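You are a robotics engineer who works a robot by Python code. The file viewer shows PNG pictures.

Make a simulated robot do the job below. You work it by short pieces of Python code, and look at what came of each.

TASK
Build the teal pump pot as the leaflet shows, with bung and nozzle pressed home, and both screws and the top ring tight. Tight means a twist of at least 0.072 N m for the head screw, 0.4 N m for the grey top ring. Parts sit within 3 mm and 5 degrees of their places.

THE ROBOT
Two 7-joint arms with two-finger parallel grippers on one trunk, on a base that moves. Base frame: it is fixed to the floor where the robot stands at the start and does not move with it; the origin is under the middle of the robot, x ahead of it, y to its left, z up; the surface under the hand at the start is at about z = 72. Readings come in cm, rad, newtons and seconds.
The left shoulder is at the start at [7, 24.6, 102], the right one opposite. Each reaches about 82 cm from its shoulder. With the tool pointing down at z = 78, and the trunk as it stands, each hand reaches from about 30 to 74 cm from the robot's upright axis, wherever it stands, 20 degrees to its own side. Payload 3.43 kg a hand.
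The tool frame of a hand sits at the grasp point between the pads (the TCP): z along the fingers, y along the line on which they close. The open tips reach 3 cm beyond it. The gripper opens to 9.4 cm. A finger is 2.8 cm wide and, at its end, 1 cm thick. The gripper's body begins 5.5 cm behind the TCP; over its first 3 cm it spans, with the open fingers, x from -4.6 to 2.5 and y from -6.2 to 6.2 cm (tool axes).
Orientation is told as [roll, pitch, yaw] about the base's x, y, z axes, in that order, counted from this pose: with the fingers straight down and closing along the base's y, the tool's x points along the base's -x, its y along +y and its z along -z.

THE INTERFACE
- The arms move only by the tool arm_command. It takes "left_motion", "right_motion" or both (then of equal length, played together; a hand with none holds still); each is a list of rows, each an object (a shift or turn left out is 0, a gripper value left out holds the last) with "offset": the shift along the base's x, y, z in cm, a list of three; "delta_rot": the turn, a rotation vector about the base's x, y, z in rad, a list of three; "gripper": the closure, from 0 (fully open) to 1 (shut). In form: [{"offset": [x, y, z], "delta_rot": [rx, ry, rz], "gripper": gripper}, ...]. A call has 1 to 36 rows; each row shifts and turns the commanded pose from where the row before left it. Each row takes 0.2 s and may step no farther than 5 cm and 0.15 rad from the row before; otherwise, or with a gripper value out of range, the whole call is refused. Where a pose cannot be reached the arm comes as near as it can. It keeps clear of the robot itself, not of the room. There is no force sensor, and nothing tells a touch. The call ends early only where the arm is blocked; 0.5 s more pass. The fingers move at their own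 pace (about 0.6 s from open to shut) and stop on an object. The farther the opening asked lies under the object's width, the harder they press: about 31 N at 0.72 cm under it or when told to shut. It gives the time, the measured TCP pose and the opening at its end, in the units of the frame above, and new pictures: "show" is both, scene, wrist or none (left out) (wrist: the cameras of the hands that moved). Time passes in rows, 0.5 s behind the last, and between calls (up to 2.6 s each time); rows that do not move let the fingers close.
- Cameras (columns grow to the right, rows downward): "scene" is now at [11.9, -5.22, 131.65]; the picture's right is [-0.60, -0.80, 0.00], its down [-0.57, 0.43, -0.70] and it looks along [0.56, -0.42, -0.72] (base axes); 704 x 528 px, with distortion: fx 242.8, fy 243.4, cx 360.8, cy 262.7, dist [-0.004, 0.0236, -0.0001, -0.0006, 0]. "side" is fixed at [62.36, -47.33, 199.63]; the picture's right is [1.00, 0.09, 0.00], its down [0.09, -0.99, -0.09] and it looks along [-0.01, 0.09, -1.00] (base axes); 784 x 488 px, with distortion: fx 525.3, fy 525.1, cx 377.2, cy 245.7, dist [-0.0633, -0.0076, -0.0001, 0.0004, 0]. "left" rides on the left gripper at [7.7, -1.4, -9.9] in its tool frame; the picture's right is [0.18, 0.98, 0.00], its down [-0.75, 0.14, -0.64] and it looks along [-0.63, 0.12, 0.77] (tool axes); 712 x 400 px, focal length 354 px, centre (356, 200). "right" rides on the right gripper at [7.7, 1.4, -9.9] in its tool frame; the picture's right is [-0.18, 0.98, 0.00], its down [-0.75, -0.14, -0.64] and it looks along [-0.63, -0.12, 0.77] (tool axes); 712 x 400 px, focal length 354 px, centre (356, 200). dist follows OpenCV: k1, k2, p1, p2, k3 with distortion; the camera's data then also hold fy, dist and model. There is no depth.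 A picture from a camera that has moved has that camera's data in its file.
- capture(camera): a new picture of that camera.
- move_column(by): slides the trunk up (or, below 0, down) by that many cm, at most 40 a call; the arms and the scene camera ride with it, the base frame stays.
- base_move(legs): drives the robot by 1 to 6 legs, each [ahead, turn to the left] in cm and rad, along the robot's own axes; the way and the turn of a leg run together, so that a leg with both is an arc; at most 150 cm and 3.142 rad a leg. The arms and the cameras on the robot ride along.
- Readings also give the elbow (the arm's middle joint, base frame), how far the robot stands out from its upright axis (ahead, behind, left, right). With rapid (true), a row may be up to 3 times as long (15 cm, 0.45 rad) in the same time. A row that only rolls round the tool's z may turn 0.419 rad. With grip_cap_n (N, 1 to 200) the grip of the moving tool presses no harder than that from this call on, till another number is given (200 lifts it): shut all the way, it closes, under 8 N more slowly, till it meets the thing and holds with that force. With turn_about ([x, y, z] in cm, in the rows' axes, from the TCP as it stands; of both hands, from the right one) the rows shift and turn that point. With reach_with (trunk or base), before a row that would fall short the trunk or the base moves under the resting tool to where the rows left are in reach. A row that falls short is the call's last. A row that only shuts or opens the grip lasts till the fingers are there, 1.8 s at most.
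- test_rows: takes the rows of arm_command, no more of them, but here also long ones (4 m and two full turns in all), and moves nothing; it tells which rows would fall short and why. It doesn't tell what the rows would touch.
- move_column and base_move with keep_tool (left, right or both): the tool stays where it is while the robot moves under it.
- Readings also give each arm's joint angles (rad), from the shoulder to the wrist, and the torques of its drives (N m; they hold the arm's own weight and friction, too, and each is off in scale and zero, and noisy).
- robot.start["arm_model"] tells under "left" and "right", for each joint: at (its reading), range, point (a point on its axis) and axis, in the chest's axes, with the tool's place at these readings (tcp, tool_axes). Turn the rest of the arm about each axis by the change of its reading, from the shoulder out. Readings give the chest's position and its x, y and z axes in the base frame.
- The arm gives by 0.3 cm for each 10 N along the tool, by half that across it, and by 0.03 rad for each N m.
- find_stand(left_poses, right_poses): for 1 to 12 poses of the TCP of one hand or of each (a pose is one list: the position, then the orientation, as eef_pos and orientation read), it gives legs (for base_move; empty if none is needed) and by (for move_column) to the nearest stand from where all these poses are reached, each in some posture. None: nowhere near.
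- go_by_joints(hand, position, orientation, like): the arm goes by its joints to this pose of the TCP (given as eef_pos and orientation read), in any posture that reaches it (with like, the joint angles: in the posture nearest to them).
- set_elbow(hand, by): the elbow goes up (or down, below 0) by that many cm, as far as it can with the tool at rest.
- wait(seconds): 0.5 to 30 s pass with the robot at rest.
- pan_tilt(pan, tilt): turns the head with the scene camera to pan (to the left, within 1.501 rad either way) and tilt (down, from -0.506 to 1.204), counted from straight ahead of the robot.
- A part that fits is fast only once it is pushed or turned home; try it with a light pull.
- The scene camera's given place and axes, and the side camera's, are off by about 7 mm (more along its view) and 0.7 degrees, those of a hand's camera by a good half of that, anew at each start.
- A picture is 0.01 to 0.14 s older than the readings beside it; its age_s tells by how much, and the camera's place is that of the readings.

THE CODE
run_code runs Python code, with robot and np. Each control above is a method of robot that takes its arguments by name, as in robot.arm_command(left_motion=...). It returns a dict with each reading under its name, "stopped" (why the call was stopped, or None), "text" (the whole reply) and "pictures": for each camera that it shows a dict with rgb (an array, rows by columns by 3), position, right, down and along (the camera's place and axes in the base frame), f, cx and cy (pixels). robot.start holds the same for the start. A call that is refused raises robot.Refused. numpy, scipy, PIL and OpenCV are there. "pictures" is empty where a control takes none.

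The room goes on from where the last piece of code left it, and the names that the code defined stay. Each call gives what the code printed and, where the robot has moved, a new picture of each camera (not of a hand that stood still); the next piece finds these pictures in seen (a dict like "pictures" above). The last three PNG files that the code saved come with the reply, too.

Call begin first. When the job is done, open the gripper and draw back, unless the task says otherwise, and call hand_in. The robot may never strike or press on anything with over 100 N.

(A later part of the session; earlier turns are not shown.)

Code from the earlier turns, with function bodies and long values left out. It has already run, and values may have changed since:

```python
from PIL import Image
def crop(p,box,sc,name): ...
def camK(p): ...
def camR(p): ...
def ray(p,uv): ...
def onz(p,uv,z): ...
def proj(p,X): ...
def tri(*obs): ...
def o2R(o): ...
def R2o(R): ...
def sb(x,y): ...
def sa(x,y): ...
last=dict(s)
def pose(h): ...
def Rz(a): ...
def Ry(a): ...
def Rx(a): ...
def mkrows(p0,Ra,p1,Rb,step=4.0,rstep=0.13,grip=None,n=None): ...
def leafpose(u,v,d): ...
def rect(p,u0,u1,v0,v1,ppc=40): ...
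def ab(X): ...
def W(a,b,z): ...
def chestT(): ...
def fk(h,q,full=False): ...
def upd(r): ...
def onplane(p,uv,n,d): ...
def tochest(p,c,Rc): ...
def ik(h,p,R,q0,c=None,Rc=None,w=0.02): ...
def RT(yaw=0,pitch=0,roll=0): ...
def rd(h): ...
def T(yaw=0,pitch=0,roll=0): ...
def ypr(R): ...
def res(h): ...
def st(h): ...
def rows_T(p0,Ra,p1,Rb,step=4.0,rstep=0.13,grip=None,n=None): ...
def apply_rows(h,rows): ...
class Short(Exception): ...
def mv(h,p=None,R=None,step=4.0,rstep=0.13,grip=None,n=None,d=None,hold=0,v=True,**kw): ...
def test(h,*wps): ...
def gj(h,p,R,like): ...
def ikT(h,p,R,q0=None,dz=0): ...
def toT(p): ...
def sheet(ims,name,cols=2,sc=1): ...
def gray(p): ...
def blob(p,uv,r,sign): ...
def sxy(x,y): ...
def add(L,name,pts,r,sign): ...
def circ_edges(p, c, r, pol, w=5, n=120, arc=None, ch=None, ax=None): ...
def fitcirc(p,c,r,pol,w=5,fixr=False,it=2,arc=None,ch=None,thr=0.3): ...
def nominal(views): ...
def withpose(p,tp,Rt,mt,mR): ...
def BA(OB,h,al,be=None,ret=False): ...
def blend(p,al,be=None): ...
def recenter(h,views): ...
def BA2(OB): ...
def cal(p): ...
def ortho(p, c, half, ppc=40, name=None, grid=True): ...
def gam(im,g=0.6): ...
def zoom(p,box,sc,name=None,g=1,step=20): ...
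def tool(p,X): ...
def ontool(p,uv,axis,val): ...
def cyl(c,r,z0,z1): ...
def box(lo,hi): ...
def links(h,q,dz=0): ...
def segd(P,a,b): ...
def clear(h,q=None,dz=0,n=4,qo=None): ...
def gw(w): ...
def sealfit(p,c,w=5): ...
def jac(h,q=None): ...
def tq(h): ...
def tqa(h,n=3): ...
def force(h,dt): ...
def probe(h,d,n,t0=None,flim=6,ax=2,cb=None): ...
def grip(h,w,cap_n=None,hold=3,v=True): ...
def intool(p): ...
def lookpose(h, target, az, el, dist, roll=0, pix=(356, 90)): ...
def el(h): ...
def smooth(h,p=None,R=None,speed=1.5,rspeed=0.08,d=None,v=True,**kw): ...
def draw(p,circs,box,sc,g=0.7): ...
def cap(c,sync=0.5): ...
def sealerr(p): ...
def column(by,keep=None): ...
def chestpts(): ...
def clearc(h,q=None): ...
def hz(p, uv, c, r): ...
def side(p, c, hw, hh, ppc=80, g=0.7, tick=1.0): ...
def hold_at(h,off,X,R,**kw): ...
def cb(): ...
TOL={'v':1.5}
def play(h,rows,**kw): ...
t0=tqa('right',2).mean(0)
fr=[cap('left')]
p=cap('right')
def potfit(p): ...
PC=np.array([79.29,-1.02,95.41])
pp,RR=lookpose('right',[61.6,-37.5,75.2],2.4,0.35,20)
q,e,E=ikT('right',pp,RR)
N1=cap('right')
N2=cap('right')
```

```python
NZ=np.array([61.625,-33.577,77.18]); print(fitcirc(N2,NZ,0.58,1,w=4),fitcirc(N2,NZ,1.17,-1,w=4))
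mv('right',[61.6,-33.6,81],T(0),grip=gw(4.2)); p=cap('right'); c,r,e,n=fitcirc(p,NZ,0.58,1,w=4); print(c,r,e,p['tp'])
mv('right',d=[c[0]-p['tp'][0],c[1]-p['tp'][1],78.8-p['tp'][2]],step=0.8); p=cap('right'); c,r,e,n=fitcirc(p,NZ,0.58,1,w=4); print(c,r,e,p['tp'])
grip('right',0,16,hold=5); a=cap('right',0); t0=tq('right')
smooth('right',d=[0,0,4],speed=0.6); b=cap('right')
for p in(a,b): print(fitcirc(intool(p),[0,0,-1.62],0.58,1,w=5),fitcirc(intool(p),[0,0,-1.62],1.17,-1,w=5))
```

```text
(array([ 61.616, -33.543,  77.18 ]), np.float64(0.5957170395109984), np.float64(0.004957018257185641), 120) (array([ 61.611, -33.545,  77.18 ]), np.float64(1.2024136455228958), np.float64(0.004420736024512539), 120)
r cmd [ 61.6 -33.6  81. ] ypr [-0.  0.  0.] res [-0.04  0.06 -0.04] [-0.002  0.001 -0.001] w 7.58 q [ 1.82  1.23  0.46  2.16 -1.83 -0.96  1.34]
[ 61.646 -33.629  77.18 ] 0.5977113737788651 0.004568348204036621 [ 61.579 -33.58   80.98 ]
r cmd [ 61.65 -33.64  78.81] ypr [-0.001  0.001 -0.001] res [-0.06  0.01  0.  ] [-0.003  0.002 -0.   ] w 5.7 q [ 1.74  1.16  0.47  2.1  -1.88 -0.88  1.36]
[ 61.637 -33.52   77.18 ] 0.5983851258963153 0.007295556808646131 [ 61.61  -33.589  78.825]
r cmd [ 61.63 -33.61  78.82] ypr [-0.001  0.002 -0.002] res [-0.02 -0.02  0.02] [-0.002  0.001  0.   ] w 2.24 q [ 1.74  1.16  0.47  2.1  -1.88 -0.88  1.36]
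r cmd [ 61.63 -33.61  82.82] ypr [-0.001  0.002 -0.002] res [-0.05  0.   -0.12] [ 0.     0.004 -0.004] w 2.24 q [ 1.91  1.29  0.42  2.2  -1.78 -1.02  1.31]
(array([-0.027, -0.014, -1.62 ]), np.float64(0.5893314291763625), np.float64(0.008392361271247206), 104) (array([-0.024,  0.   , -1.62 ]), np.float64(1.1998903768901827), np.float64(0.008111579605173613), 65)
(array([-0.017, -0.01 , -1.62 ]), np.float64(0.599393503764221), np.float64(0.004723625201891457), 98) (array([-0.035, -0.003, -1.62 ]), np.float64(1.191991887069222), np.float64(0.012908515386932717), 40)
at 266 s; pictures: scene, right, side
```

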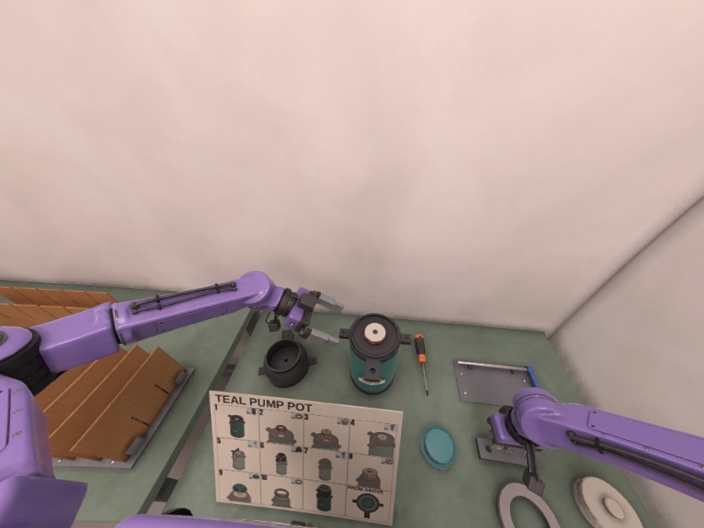

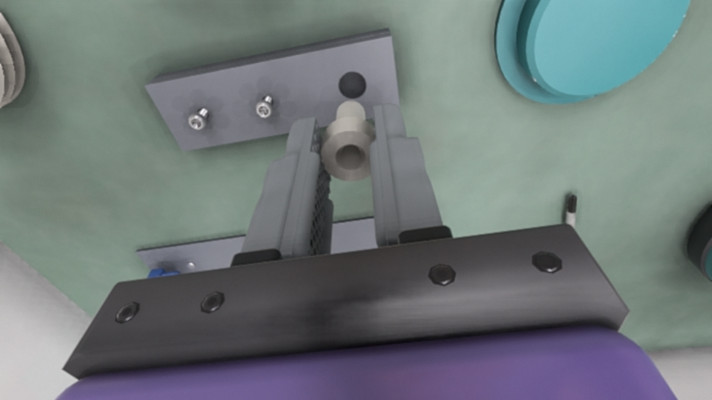

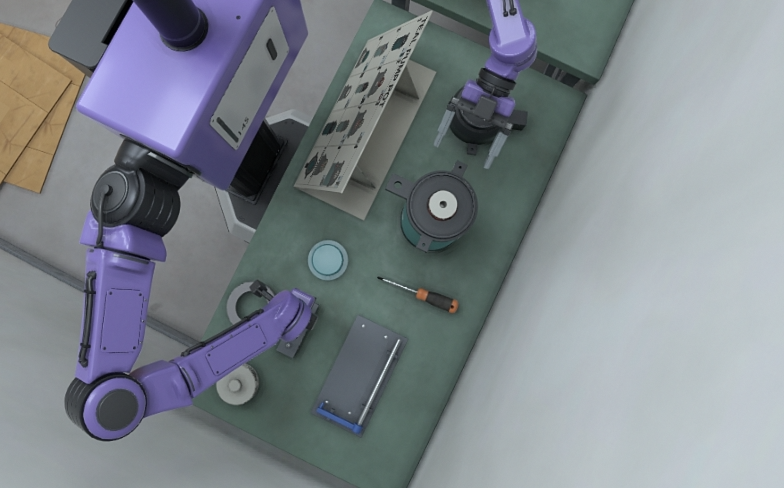

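```python
HF=PC+[-9.8,0,0]
smooth('right',[68,-28,104],speed=3)
pp,RR=lookpose('left',HF+[0,0,1.2],-1.72,0.25,23); q,e,E=ikT('left',pp,RR); print(clear('left',q)); mv('left',pp,RR)
smooth('right',[HF[0],HF[1],102.5],T(0),speed=3); print(clear('right'))
a=cap('left'); G=cap('right')
Image.fromarray(side(a,HF+[0,0,2],4,3.5,130,tick=.5)).save('a.png'); zoom(G,(280,30,420,190),6,'b.png',g=.7)
print(fitcirc(G,HF,0.72,1,w=4),fitcirc(intool(G),[0,0,-1.62],0.58,1,w=5),G['tp'])
```

```text
r cmd [ 68. -28. 104.] ypr [-0.003  0.004 -0.002] res [-0.06  0.03  0.02] [-0.001  0.002 -0.002] w 2.24 q [ 2.4   1.22  0.67  2.31 -0.97 -1.59  1.43]
[(10.0, 'rail', 'leaf'), (10.2, 'rail', 'pot'), (10.6, 'cam', 'leaf'), (12.6, 'hand', 'pot')]
l cmd [ 71.45   8.22 102.72] ypr [-1.762 -0.93  -0.027] res [-0.03 -0.24  0.18] [ 0.002 -0.006  0.001] w 9.35 q [ 1.64  1.06  1.2   2.01 -0.47 -0.95 -1.1 ]
r cmd [ 69.49  -1.02 102.5 ] ypr [0. 0. 0.] res [-0.04  0.01  0.19] [-0.001 -0.002  0.005] w 2.24 q [ 2.07  0.23  1.04  1.92 -0.85 -1.24  1.79]
[(5.0, 'rail', 'o_conn'), (5.0, 'fing', 'o_fing'), (5.1, 'rail', 'o_fing'), (6.5, 'rail', 'o_rail')]
(array([69.476, -1.207, 95.41 ]), np.float64(0.7431117512765942), np.float64(0.020376580874978678), 40) (array([-0.01 , -0.008, -1.62 ]), np.float64(0.5977748190489591), np.float64(0.004443922099829023), 116) [ 69.528  -0.987 102.596]
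at 273 s; pictures: scene, right, left, side, a.png, b.png
```

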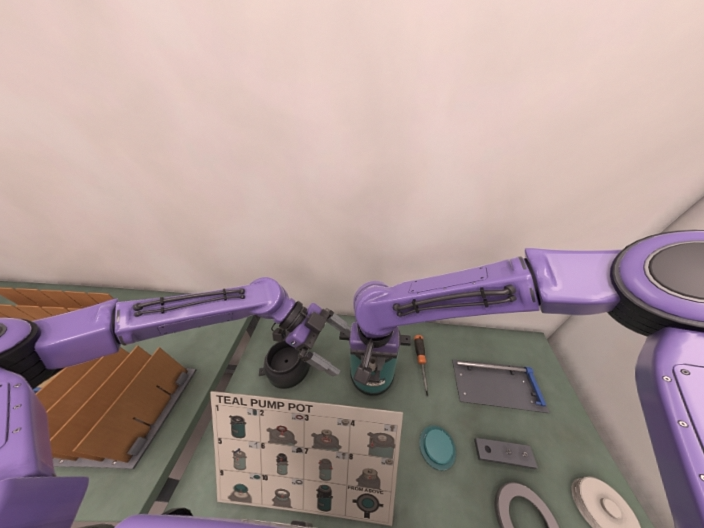

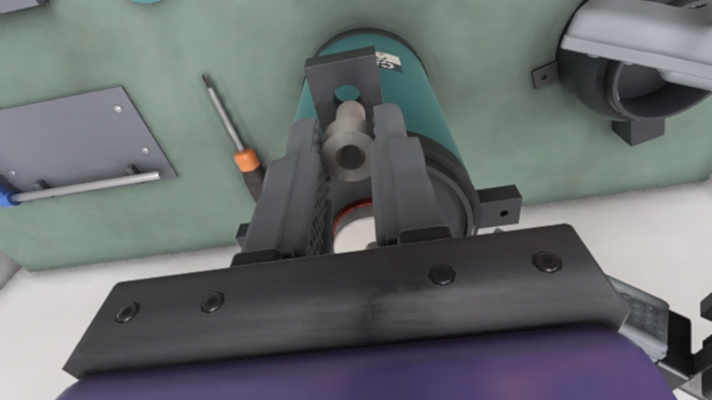

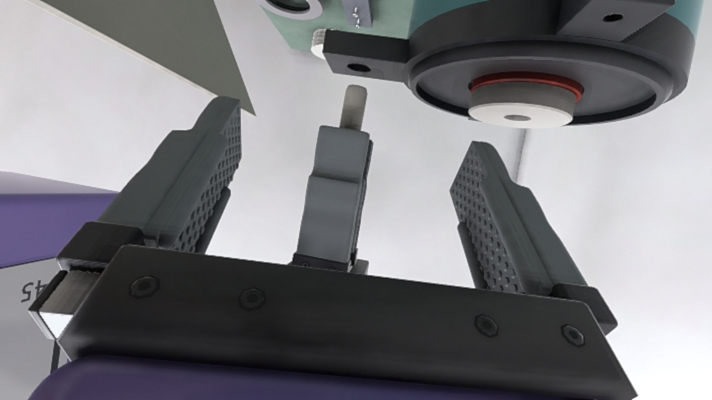

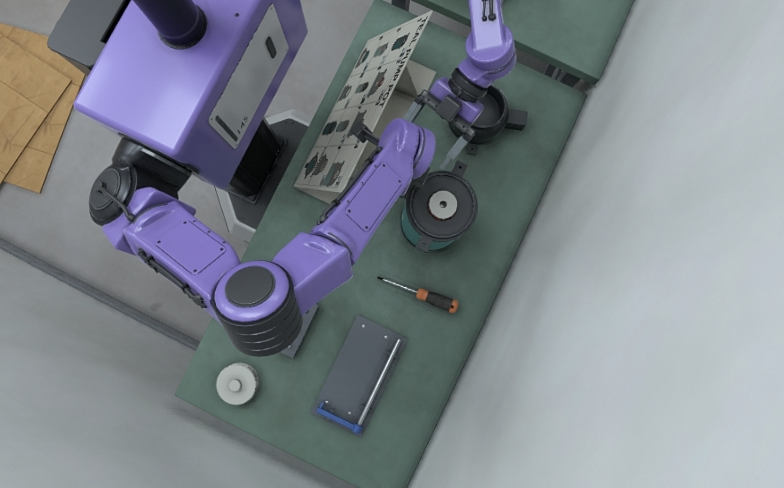

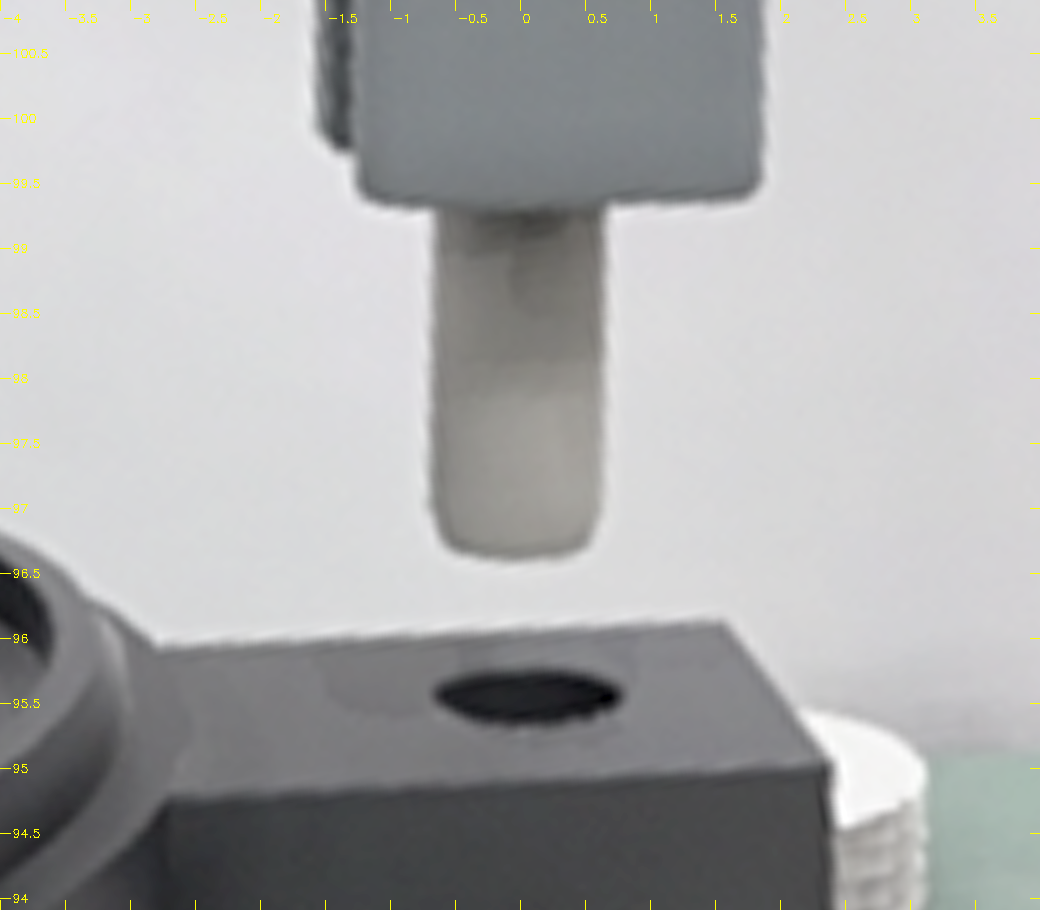

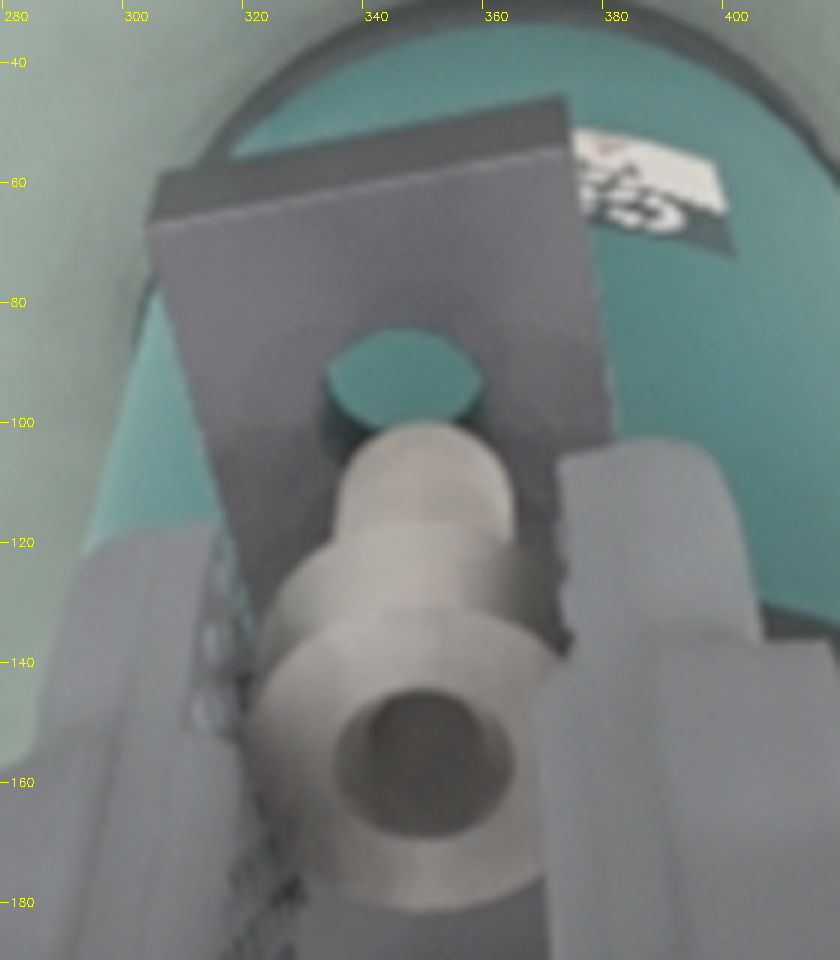

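```python
def sideX(p,c,u,z):
    c=np.array(c,float); d=c-p['position']; d[2]=0; d/=np.linalg.norm(d); r=np.array([d[1],-d[0],0]); X=c+u*r; X[2]=z; return X
def vx(*obs):
    A=[];b=[]
    for p,X in obs:
        d=np.array(X,float)[:2]-p['position'][:2]; n=np.array([d[1],-d[0]]); n/=np.linalg.norm(n); A.append(n); b.append(n@p['position'][:2])
    return np.linalg.lstsq(np.array(A),np.array(b),rcond=None)[0]
def pX(p,uv): return p['position']+ray(p,uv)*15
hole=vx((a,sideX(a,HF,0.06,95.5)),(G,pX(G,(346.6,96))))
tip=vx((a,sideX(a,HF,-0.03,96.8)),(G,pX(G,(350.3,114))))
print(hole,tip,hole-tip)
mv('right',d=[*(hole-tip),-0.85])
a=cap('left'); G=cap('right')
sheet([side(a,HF+[0,0,.6],2,1.5,200,tick=.5),side(G,HF+[0,0,.6],2,3,150,tick=.5)],'a.png')
```

```text
[69.404 -1.184] [69.523 -1.004] [-0.119 -0.18 ]
r cmd [ 69.39  -1.18 101.71] ypr [ 0.002 -0.001 -0.   ] res [ 0.16 -0.04  0.01] [ 0.001 -0.001  0.003] w 2.24 q [ 2.06  0.23  1.02  1.92 -0.88 -1.22  1.79]
at 273 s; pictures: scene, right, side, a.png
```

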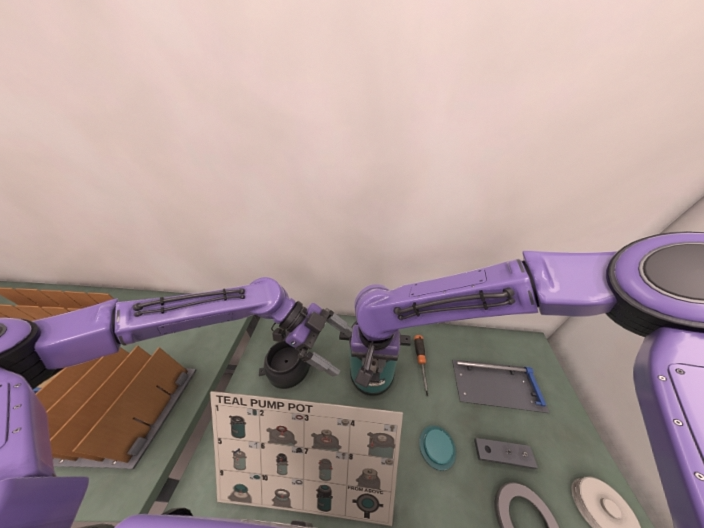

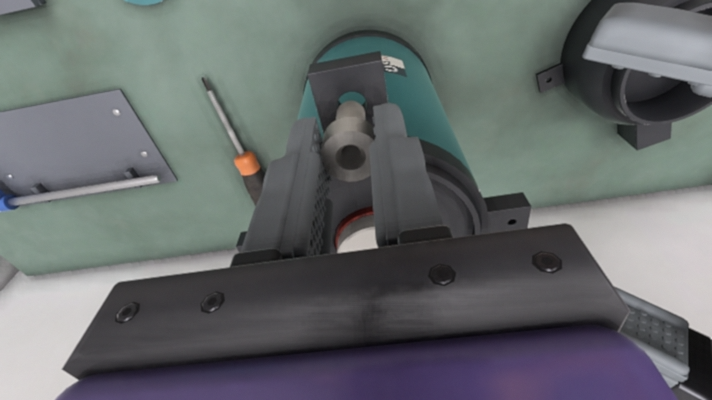

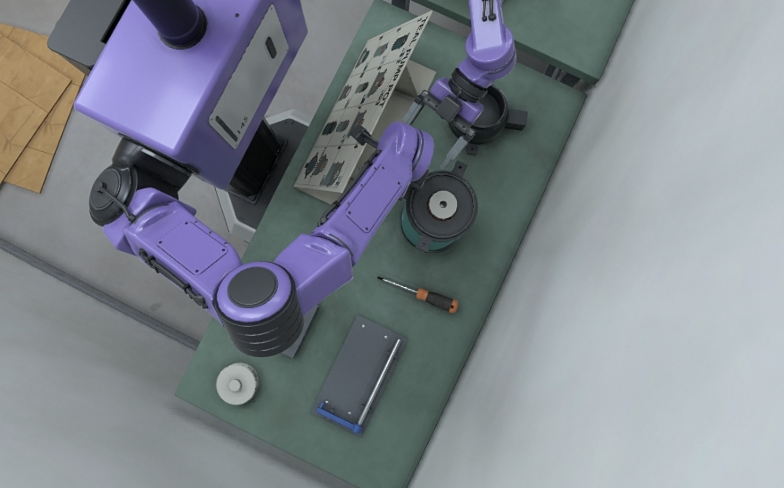

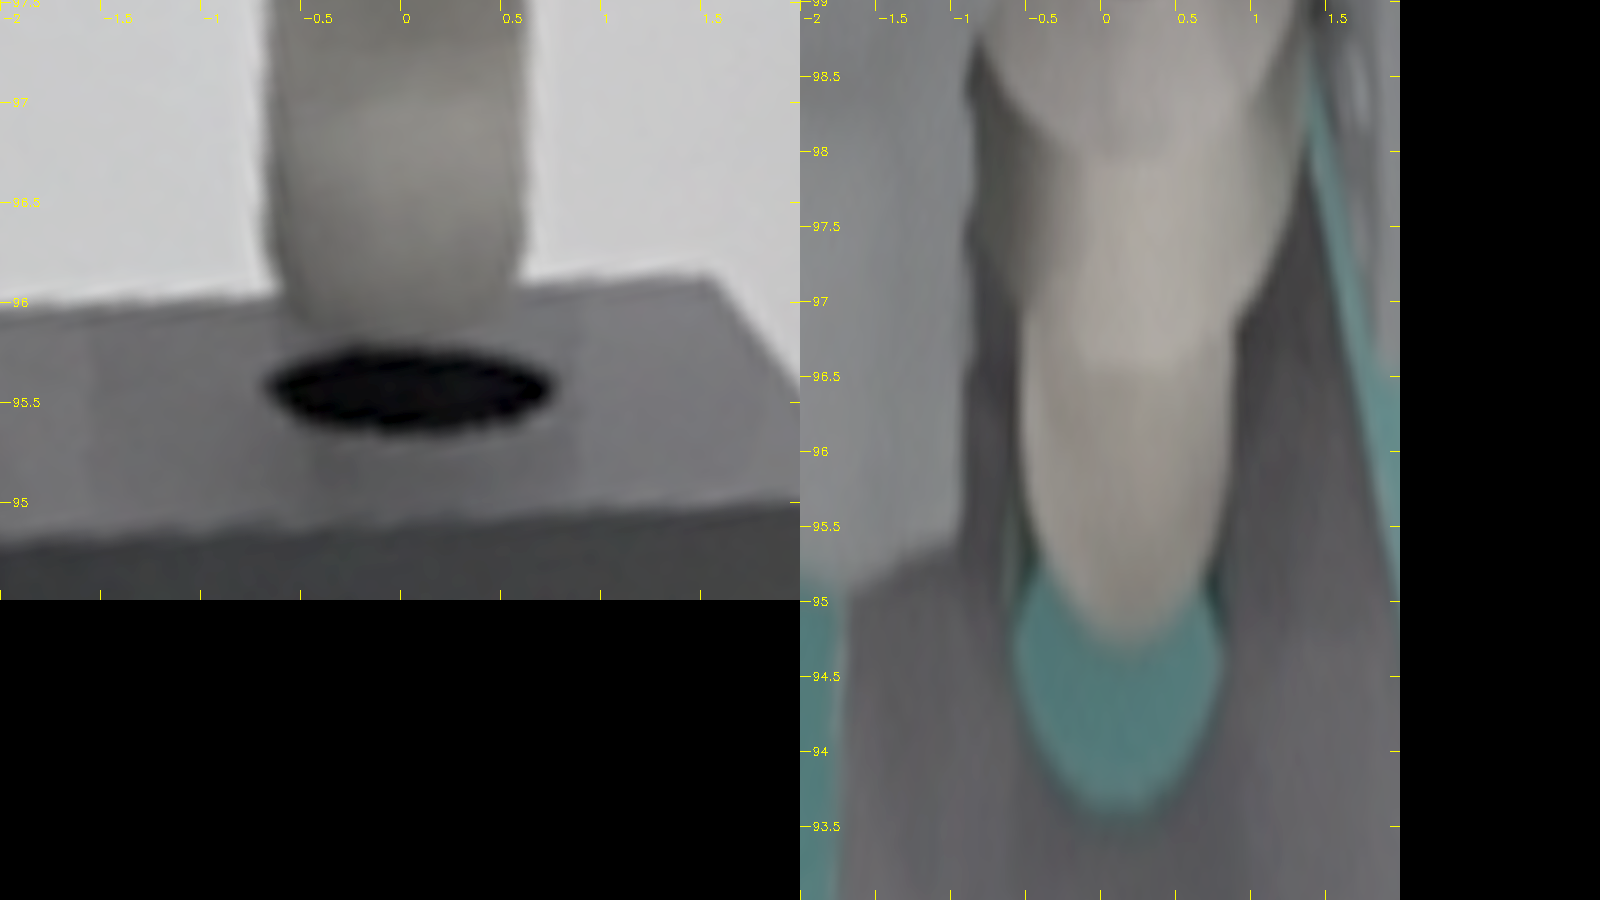

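```python
mv('right',d=[-0.08,0.03,-0.2]); t0=tqa('right',2).mean(0)
probe('right',[0,0,-0.3],11,t0=t0,flim=5)
a=cap('left'); Image.fromarray(side(a,HF+[0,0,0],4,3.5,130,tick=.5)).save('a.png')
```

```text
r cmd [ 69.37  -1.16 101.5 ] ypr [ 0.003 -0.002  0.001] res [-0.14  0.01  0.07] [ 0.    -0.     0.002] w 2.24 q [ 2.06  0.22  1.02  1.93 -0.88 -1.22  1.8 ]
[ 69.37  -1.16 101.2 ] res [-0.09 -0.09 -0.02] F [-1.1 -0.  -0.9] [ 0.21 -0.9  -0.69  0.94  0.12  0.11  0.08] 
[ 69.37  -1.16 100.9 ] res [-0.03 -0.06  0.02] F [-1.1  0.2 -0.9] [-0.54 -0.36 -0.11  0.68  0.14  0.07  0.05] 
[ 69.37  -1.16 100.6 ] res [ 0.05 -0.08  0.12] F [-0.5 -0.  -0.8] [-0.07 -0.66 -0.42  0.17  0.1   0.   -0.01] 
[ 69.37  -1.16 100.3 ] res [-0.05 -0.02  0.08] F [-0.4  0.  -0.4] [ 0.04 -0.46 -0.24  0.19  0.08  0.02 -0.04] 
[ 69.37  -1.16 100.  ] res [-0.1  -0.11  0.02] F [-2.  -0.  -1.1] [-0.61 -0.56 -0.38  1.32  0.26  0.13  0.03] 
[69.37 -1.16 99.7 ] res [-0.04 -0.05  0.01] F [-2.5 -1.5  0.8] [ 0.07  0.   -0.58  1.53  0.32  0.01  0.06] 
[69.37 -1.16 99.4 ] res [ 0.01 -0.05 -0.05] F [-2.2  0.3 -2. ] [-1.02 -0.98 -0.41  1.4   0.28  0.13  0.04] 
[69.37 -1.16 99.1 ] res [ 0.05  0.08 -0.1 ] F [-0.8  0.5 -1.3] [-0.4  -0.68 -0.23  0.56  0.08  0.1  -0.01] 
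[69.37 -1.16 98.8 ] res [ 0.01  0.02 -0.03] F [-2.2  0.2 -1.6] [-0.62 -1.15 -0.46  1.47  0.26  0.15  0.06] 
[69.37 -1.16 98.5 ] res [-0.08 -0.07  0.05] F [-3.7 -0.6 -1. ] [-0.83 -1.52 -0.47  1.85  0.52  0.02  0.01] 
[69.37 -1.16 98.2 ] res [-0.11 -0.05  0.32] F [-2.6 -0.3 -7.9] [-2.93 -1.63 -2.29  2.41  0.27  0.06  0.08]
at 281 s; pictures: scene, right, side, a.png
```

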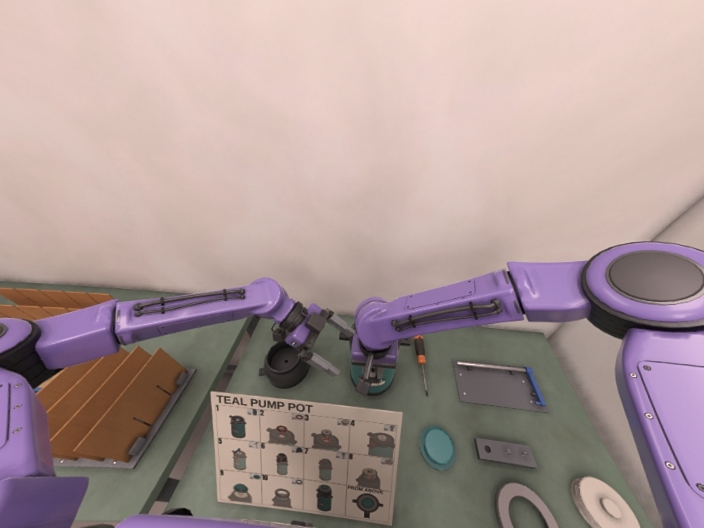

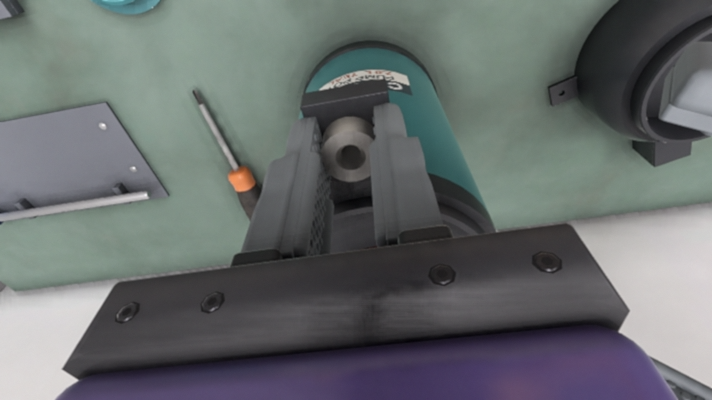

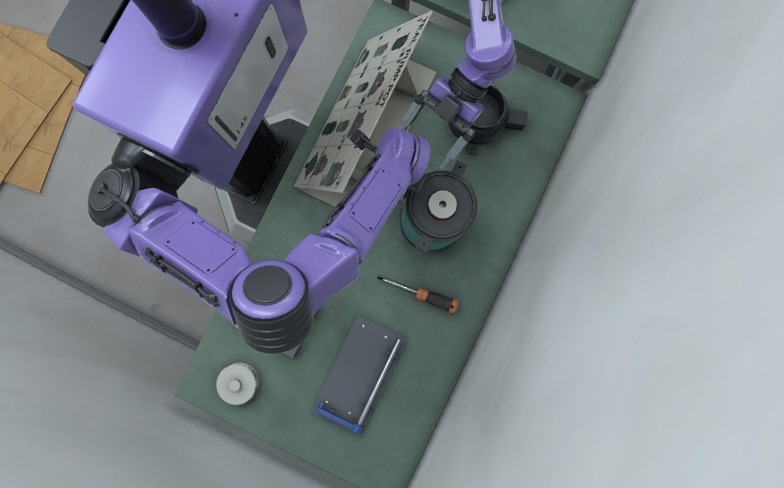

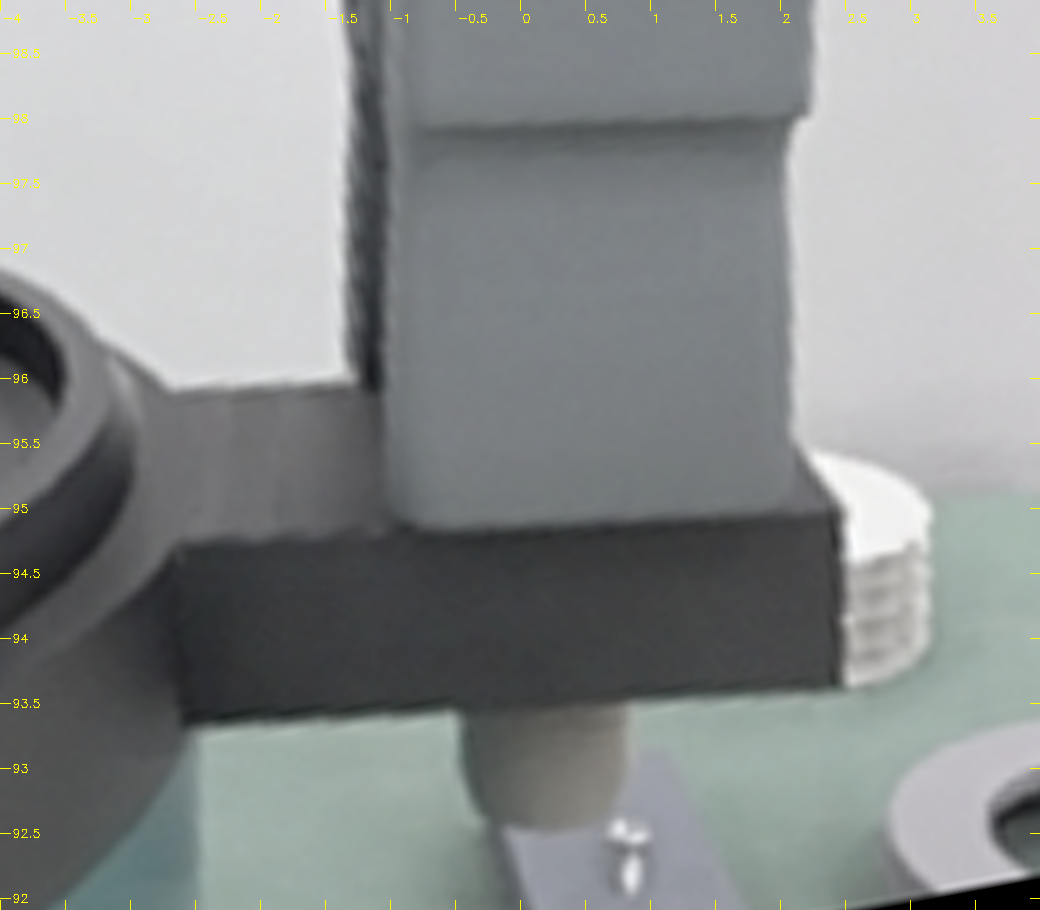

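```python
mv('right',d=[0,0,0.35],v=False); grip('right',4.0); mv('right',d=[0,0,3.2],step=1.2,v=False); a=cap('left'); grip('right',0,200)
Image.fromarray(side(a,HF+[0,0,0],3,2.5,160,tick=.5)).save('a.png')
Rl=T(-1.9,-0.6); tipL=np.array([79.6,-0.6,97.1])
for dz in(3,0):
    q,e,E=ikT('left',tipL+[0,0,dz]-Rl[:,2]*3,Rl); print(q,e,E,clear('left',q))
mv('left',[78,14,106],Rl); grip('left',0,200)
mv('left',tipL+[0,0,2.5]-Rl[:,2]*3,Rl,step=2); print(clear('left')); p=cap('left')
```

```text
r cmd [69.37 -1.16 98.55] ypr [ 0.003 -0.002  0.001] res [-0.01 -0.03 -0.  ] [-0.003 -0.    -0.   ] w 4.01 q [ 2.    0.2   0.99  1.91 -0.97 -1.17  1.81]
r cmd [ 69.37  -1.16 101.75] ypr [ 0.003 -0.002  0.001] res [-0.13  0.09  0.09] [ 0.    -0.001  0.002] w 0.0 q [ 2.06  0.23  1.03  1.93 -0.88 -1.23  1.8 ]
[ 1.761  0.551  1.156  1.585 -0.518 -1.119 -0.892] 2.3189367484880265e-05 [ 63.265  36.006 128.065] [(3.9, 'rail', 'o_rail'), (4.6, 'rail', 'o_conn'), (5.2, 'conn', 'o_conn'), (5.4, 'rail', 'o_hand')]
[ 1.704  0.537  1.142  1.562 -0.554 -1.073 -0.934] 2.203784628718592e-05 [ 63.613  35.641 126.582] [(4.5, 'rail', 'o_rail'), (5.2, 'rail', 'o_conn'), (5.3, 'conn', 'o_conn'), (6.5, 'rail', 'o_hand')]
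l cmd [ 78.  14. 106.] ypr [-1.9 -0.6  0. ] res [ 0.08  0.24 -0.36] [-0.002  0.004 -0.002] w 9.35 q [ 1.82  0.95  1.18  1.77 -0.48 -1.36 -0.93]
l cmd [ 78.  14. 106.] ypr [-1.9 -0.6  0. ] res [ 0.12  0.28 -0.36] [-0.002  0.004 -0.002] w 0.0 q [ 1.82  0.95  1.18  1.76 -0.48 -1.36 -0.93]
l cmd [ 80.15   1.   102.08] ypr [-1.9 -0.6  0. ] res [-0.    0.28 -0.18] [-0.     0.005 -0.001] w 0.0 q [ 1.71  0.56  1.19  1.57 -0.55 -1.14 -0.88]
[(4.2, 'rail', 'o_rail'), (4.9, 'rail', 'o_conn'), (5.4, 'conn', 'o_conn'), (5.8, 'rail', 'o_hand')]
at 289 s; pictures: scene, right, left, side, a.png
```

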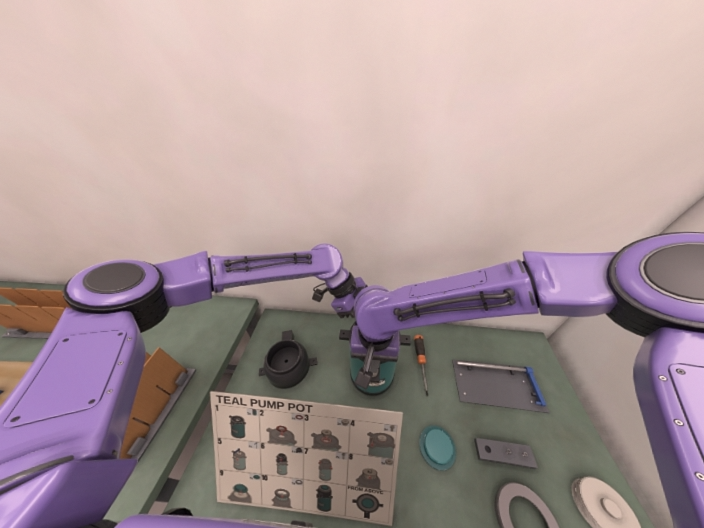

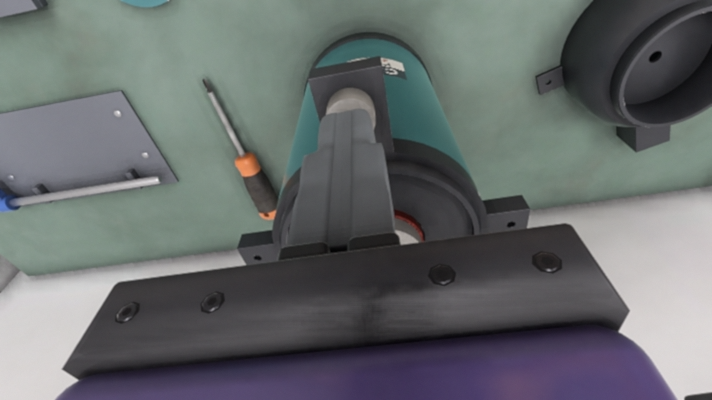

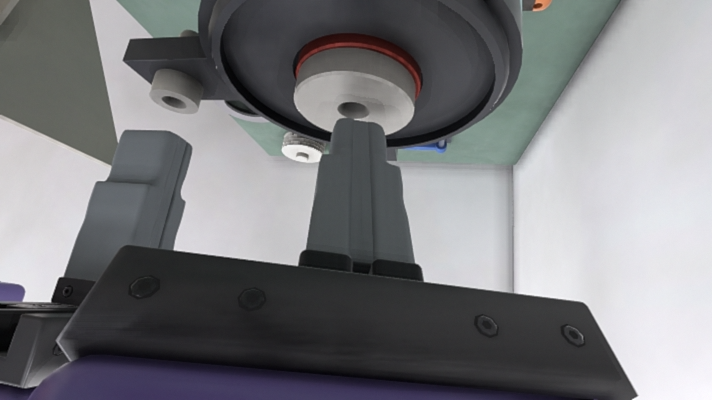

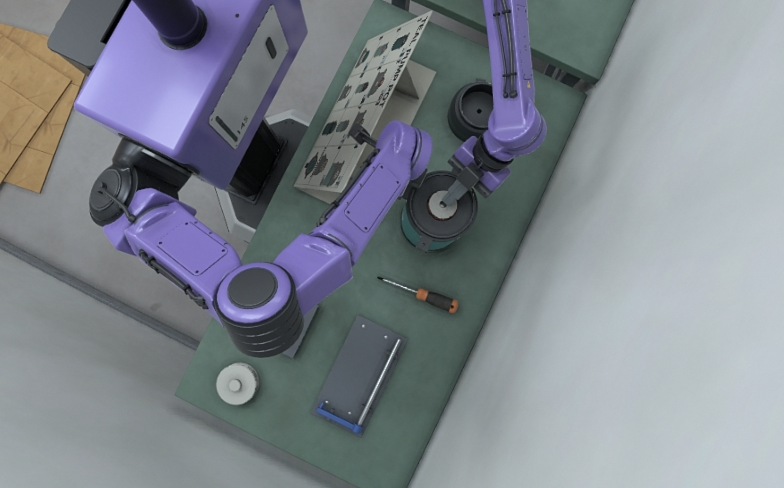

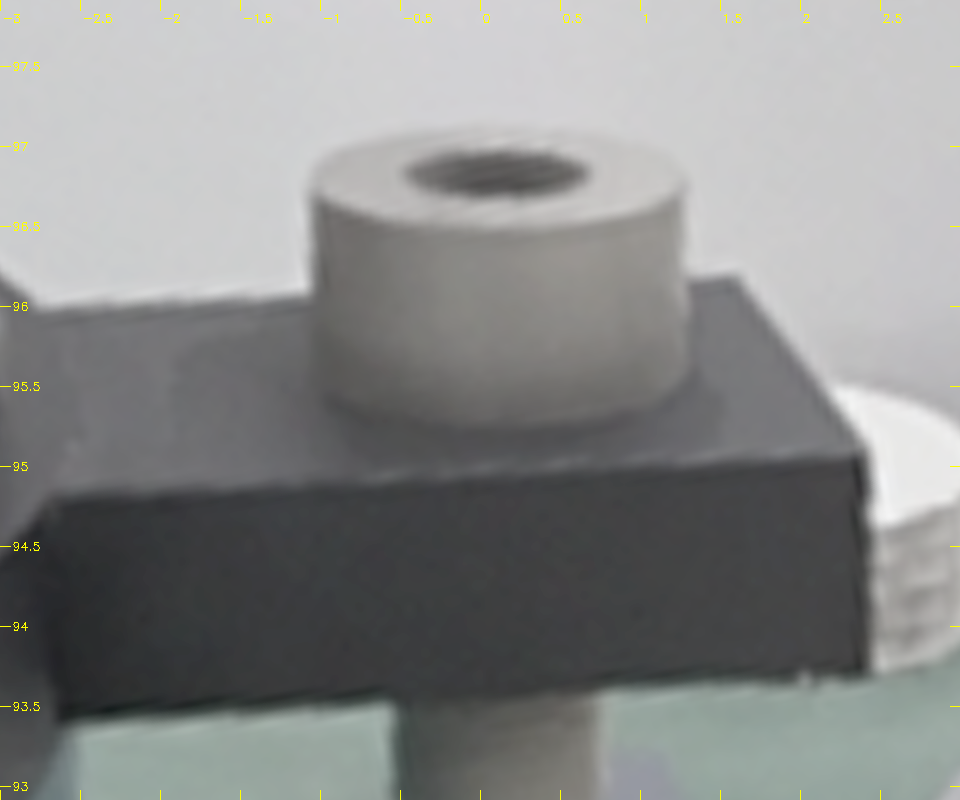

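```python
TOL['v']=2.2
mv('left',d=[0,-0.3,-1.2],step=.6); t0=tq('left')
probe('left',[0,0,-0.25],8,t0=t0,flim=13)
mv('right',[69.4,-1.15,100.1],T(0),step=0.8); t0=tq('right')
fr=[]
probe('right',[0,0,-0.25],9,t0=t0,flim=26,cb=cb)
sheet([side(a,HF+[0,0,0.5],2.5,1.5,150) for a in [fr[0],fr[2],fr[4],fr[-1]]],'a.png')
mv('right',d=[0,0,3],step=0.8); mv('left',d=[0,0.5,3.5],step=0.8)
```

```text
l cmd [ 80.18   0.8  100.82] ypr [-1.899 -0.601 -0.003] res [ 0.18  0.1  -0.24] [-0.002  0.003 -0.001] w 0.0 q [ 1.69  0.55  1.18  1.56 -0.56 -1.11 -0.9 ]
[ 80.18   0.8  100.57] res [ 0.02 -0.   -0.07] F [ 0.3  0.2 -0.6] [-0.4   0.19 -0.23 -0.52  0.03 -0.04  0.01] 
[ 80.18   0.8  100.32] res [ 0.01 -0.01  0.17] F [-0.3  2.1 -2.6] [-1.64  1.08 -1.38 -0.27 -0.31 -0.4  -0.04] 
[ 80.18   0.8  100.07] res [0.   0.01 0.39] F [  0.    0.  -10.3] [-4.99 -0.06 -3.86 -0.19 -0.75 -0.64  0.03] 
[80.18  0.8  99.82] res [0.   0.01 0.63] F [  0.5   1.3 -14. ] [-6.29  0.58 -5.83 -0.31 -1.22 -0.9   0.  ] 
r cmd [ 69.4   -1.15 100.1 ] ypr [ 0.  0. -0.] res [-0.25  0.07  0.09] [ 0.001 -0.003  0.005] w 0.0 q [ 2.03  0.21  1.    1.92 -0.92 -1.19  1.8 ]
[69.4  -1.15 99.85] res [-0.13 -0.01  0.12] F [ 0.3 -0.6  1.8] [ 0.87  1.14 -0.08  0.15 -0.08  0.08  0.02] 
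[69.4  -1.15 99.6 ] res [-0.05 -0.14  0.07] F [ 0.5  0.5 -0.9] [ 0.01  0.   -0.3  -0.04 -0.07  0.13  0.04] 
[69.4  -1.15 99.35] res [0.02 0.14 0.24] F [-0.9  0.9 -6.5] [-2.36 -1.02 -1.52  0.89  0.22  0.2   0.02] 
[69.4  -1.15 99.1 ] res [0.   0.15 0.49] F [  1.3   1.  -13.2] [-3.68 -1.   -3.8   1.16 -0.22  0.23  0.06] 
[69.4  -1.15 98.85] res [-0.    0.16  0.74] F [  1.2  -0.6 -17.6] [-4.95 -1.45 -5.71  1.73 -0.21 -0.02 -0.01] 
[69.4  -1.15 98.6 ] res [-0.03  0.15  0.98] F [  1.8   1.5 -25.7] [-7.26 -2.85 -7.45  2.28 -0.28  0.27 -0.01] 
[69.4  -1.15 98.35] res [-0.04  0.16  1.23] F [  2.2   2.3 -30.2] [-8.52 -3.37 -8.6   2.52 -0.31  0.42 -0.04] 
r cmd [ 69.4   -1.15 101.35] ypr [ 0.  0. -0.] res [-0.04 -0.07  0.05] [-0.002 -0.005 -0.002] w 0.0 q [ 2.04  0.23  1.03  1.92 -0.9  -1.23  1.82]
l cmd [ 80.18   1.3  103.32] ypr [-1.899 -0.601 -0.003] res [0.06 0.12 0.01] [-0.001  0.002  0.001] w 0.0 q [ 1.72  0.57  1.21  1.58 -0.55 -1.16 -0.86]
at 300 s; pictures: scene, right, left, side, a.png
```

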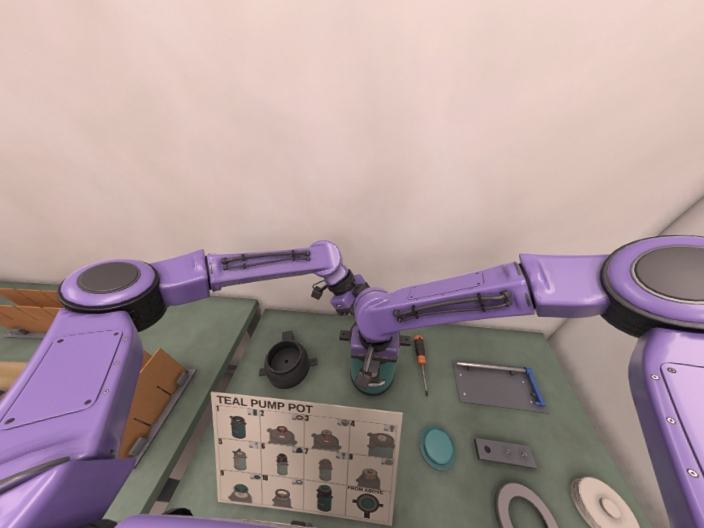

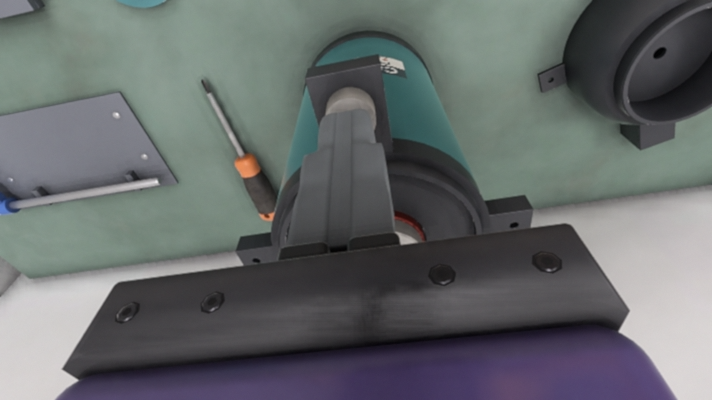

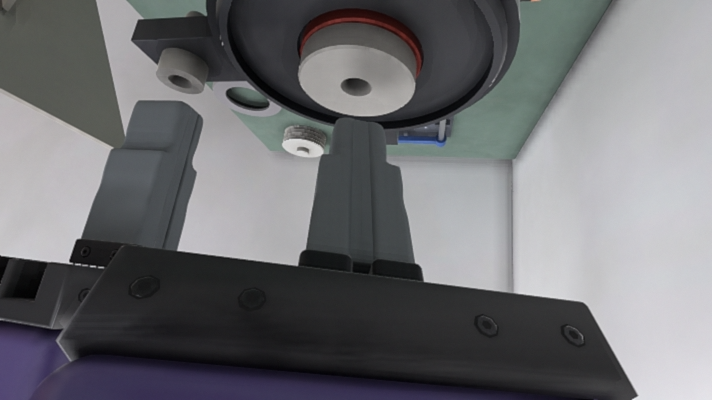

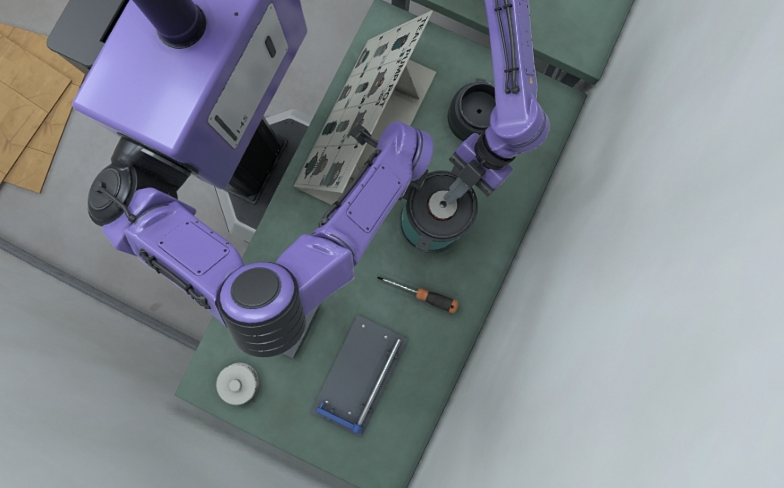

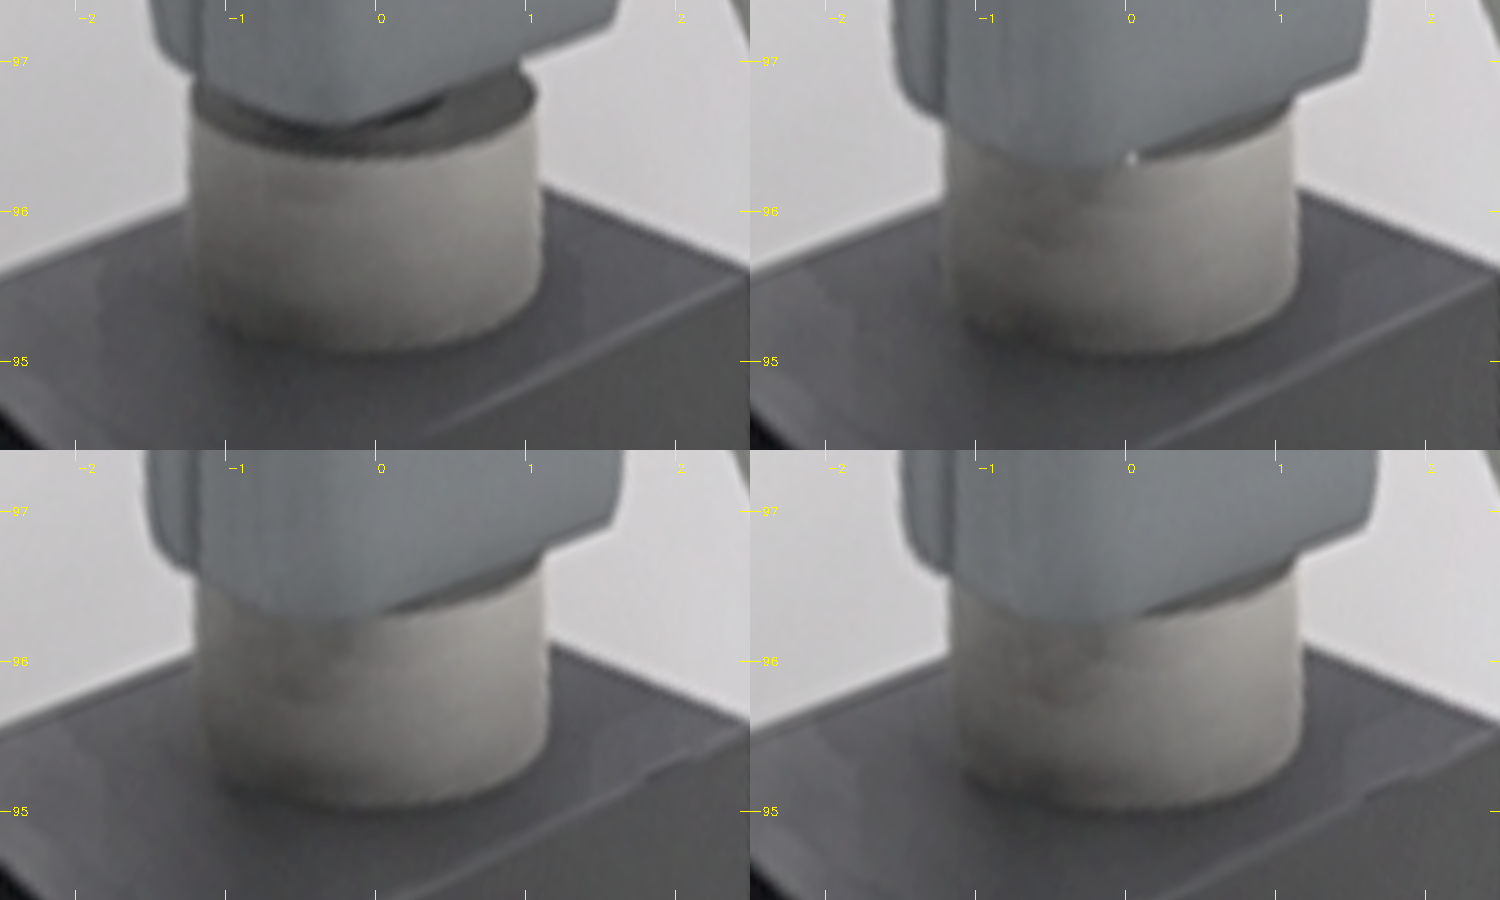

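```python
mv('left',[80.18,0.8,100.5],step=.8,v=False); mv('left',[80.18,0.8,99.8],step=.3)
grip('right',4.0); cap('right'); mv('right',[69.4,-1.15,98.5],T(0),step=0.8); mv('right',d=[0,0,0.12],v=False); t0=tqa('right',2).mean(0)
grip('right',0,8,hold=5); fr=[cap('left',0)]
for i in range(3):
    mv('right',d=[0,0,0.1],v=False); print(np.round(res('right')[0],2),np.round(force('right',tq('right')-t0),1),last['right_grip_width']); fr.append(cap('left',0))
mv('right',d=[0,0,-0.3],v=False); grip('right',4.0,200); mv('right',d=[0,0,4],step=1); fr.append(cap('left',0))
mv('left',d=[0,0.5,3.5],step=0.8)
sheet([side(a,HF+[0,0,0.0],2.5,2.5,110) for a in [fr[0],fr[-2],fr[-1]]],'a.png',3)
```

```text
l cmd [80.18  0.8  99.8 ] ypr [-1.899 -0.601 -0.003] res [0.11 0.09 0.57] [-0.006 -0.004  0.002] w 0.0 q [ 1.67  0.55  1.19  1.55 -0.58 -1.1  -0.91]
r cmd [ 69.4   -1.15 101.35] ypr [ 0.  0. -0.] res [-0.05  0.17 -0.04] [-0.002 -0.005 -0.002] w 4.03 q [ 2.04  0.22  1.02  1.92 -0.9  -1.22  1.82]
r cmd [69.4  -1.15 98.5 ] ypr [-0.  0.  0.] res [ 0.11 -0.1   0.11] [-0.002 -0.005 -0.002] w 4.03 q [ 2.    0.2   0.98  1.9  -0.97 -1.16  1.81]
r cmd [69.4  -1.15 98.62] ypr [-0.  0.  0.] res [-0.04 -0.02  0.24] [ 0.    -0.004  0.002] w 2.27 q [ 1.99  0.21  1.    1.9  -0.96 -1.18  1.81]
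[-0.04 -0.02  0.14] [-0.1 -0.1  0.6] 2.27
[-0.03 -0.02  0.04] [-0.1 -0.5  3.9] 2.27
[-0.03 -0.02 -0.06] [ 0.2 -0.5  7. ] 2.27
r cmd [69.4  -1.15 98.62] ypr [-0.  0.  0.] res [ 0.05 -0.01  0.12] [ 0.    -0.004  0.002] w 4.03 q [ 1.99  0.2   0.99  1.9  -0.97 -1.18  1.81]
r cmd [ 69.4   -1.15 102.62] ypr [-0.  0.  0.] res [-0.09  0.18  0.05] [ 0.    -0.004  0.002] w 4.03 q [ 2.07  0.24  1.04  1.93 -0.86 -1.25  1.8 ]
l cmd [ 80.18   1.3  103.3 ] ypr [-1.899 -0.601 -0.003] res [ 0.1   0.13 -0.02] [-0.001 -0.     0.002] w 0.0 q [ 1.74  0.57  1.19  1.58 -0.53 -1.15 -0.87]
at 314 s; pictures: scene, right, side, a.png
```

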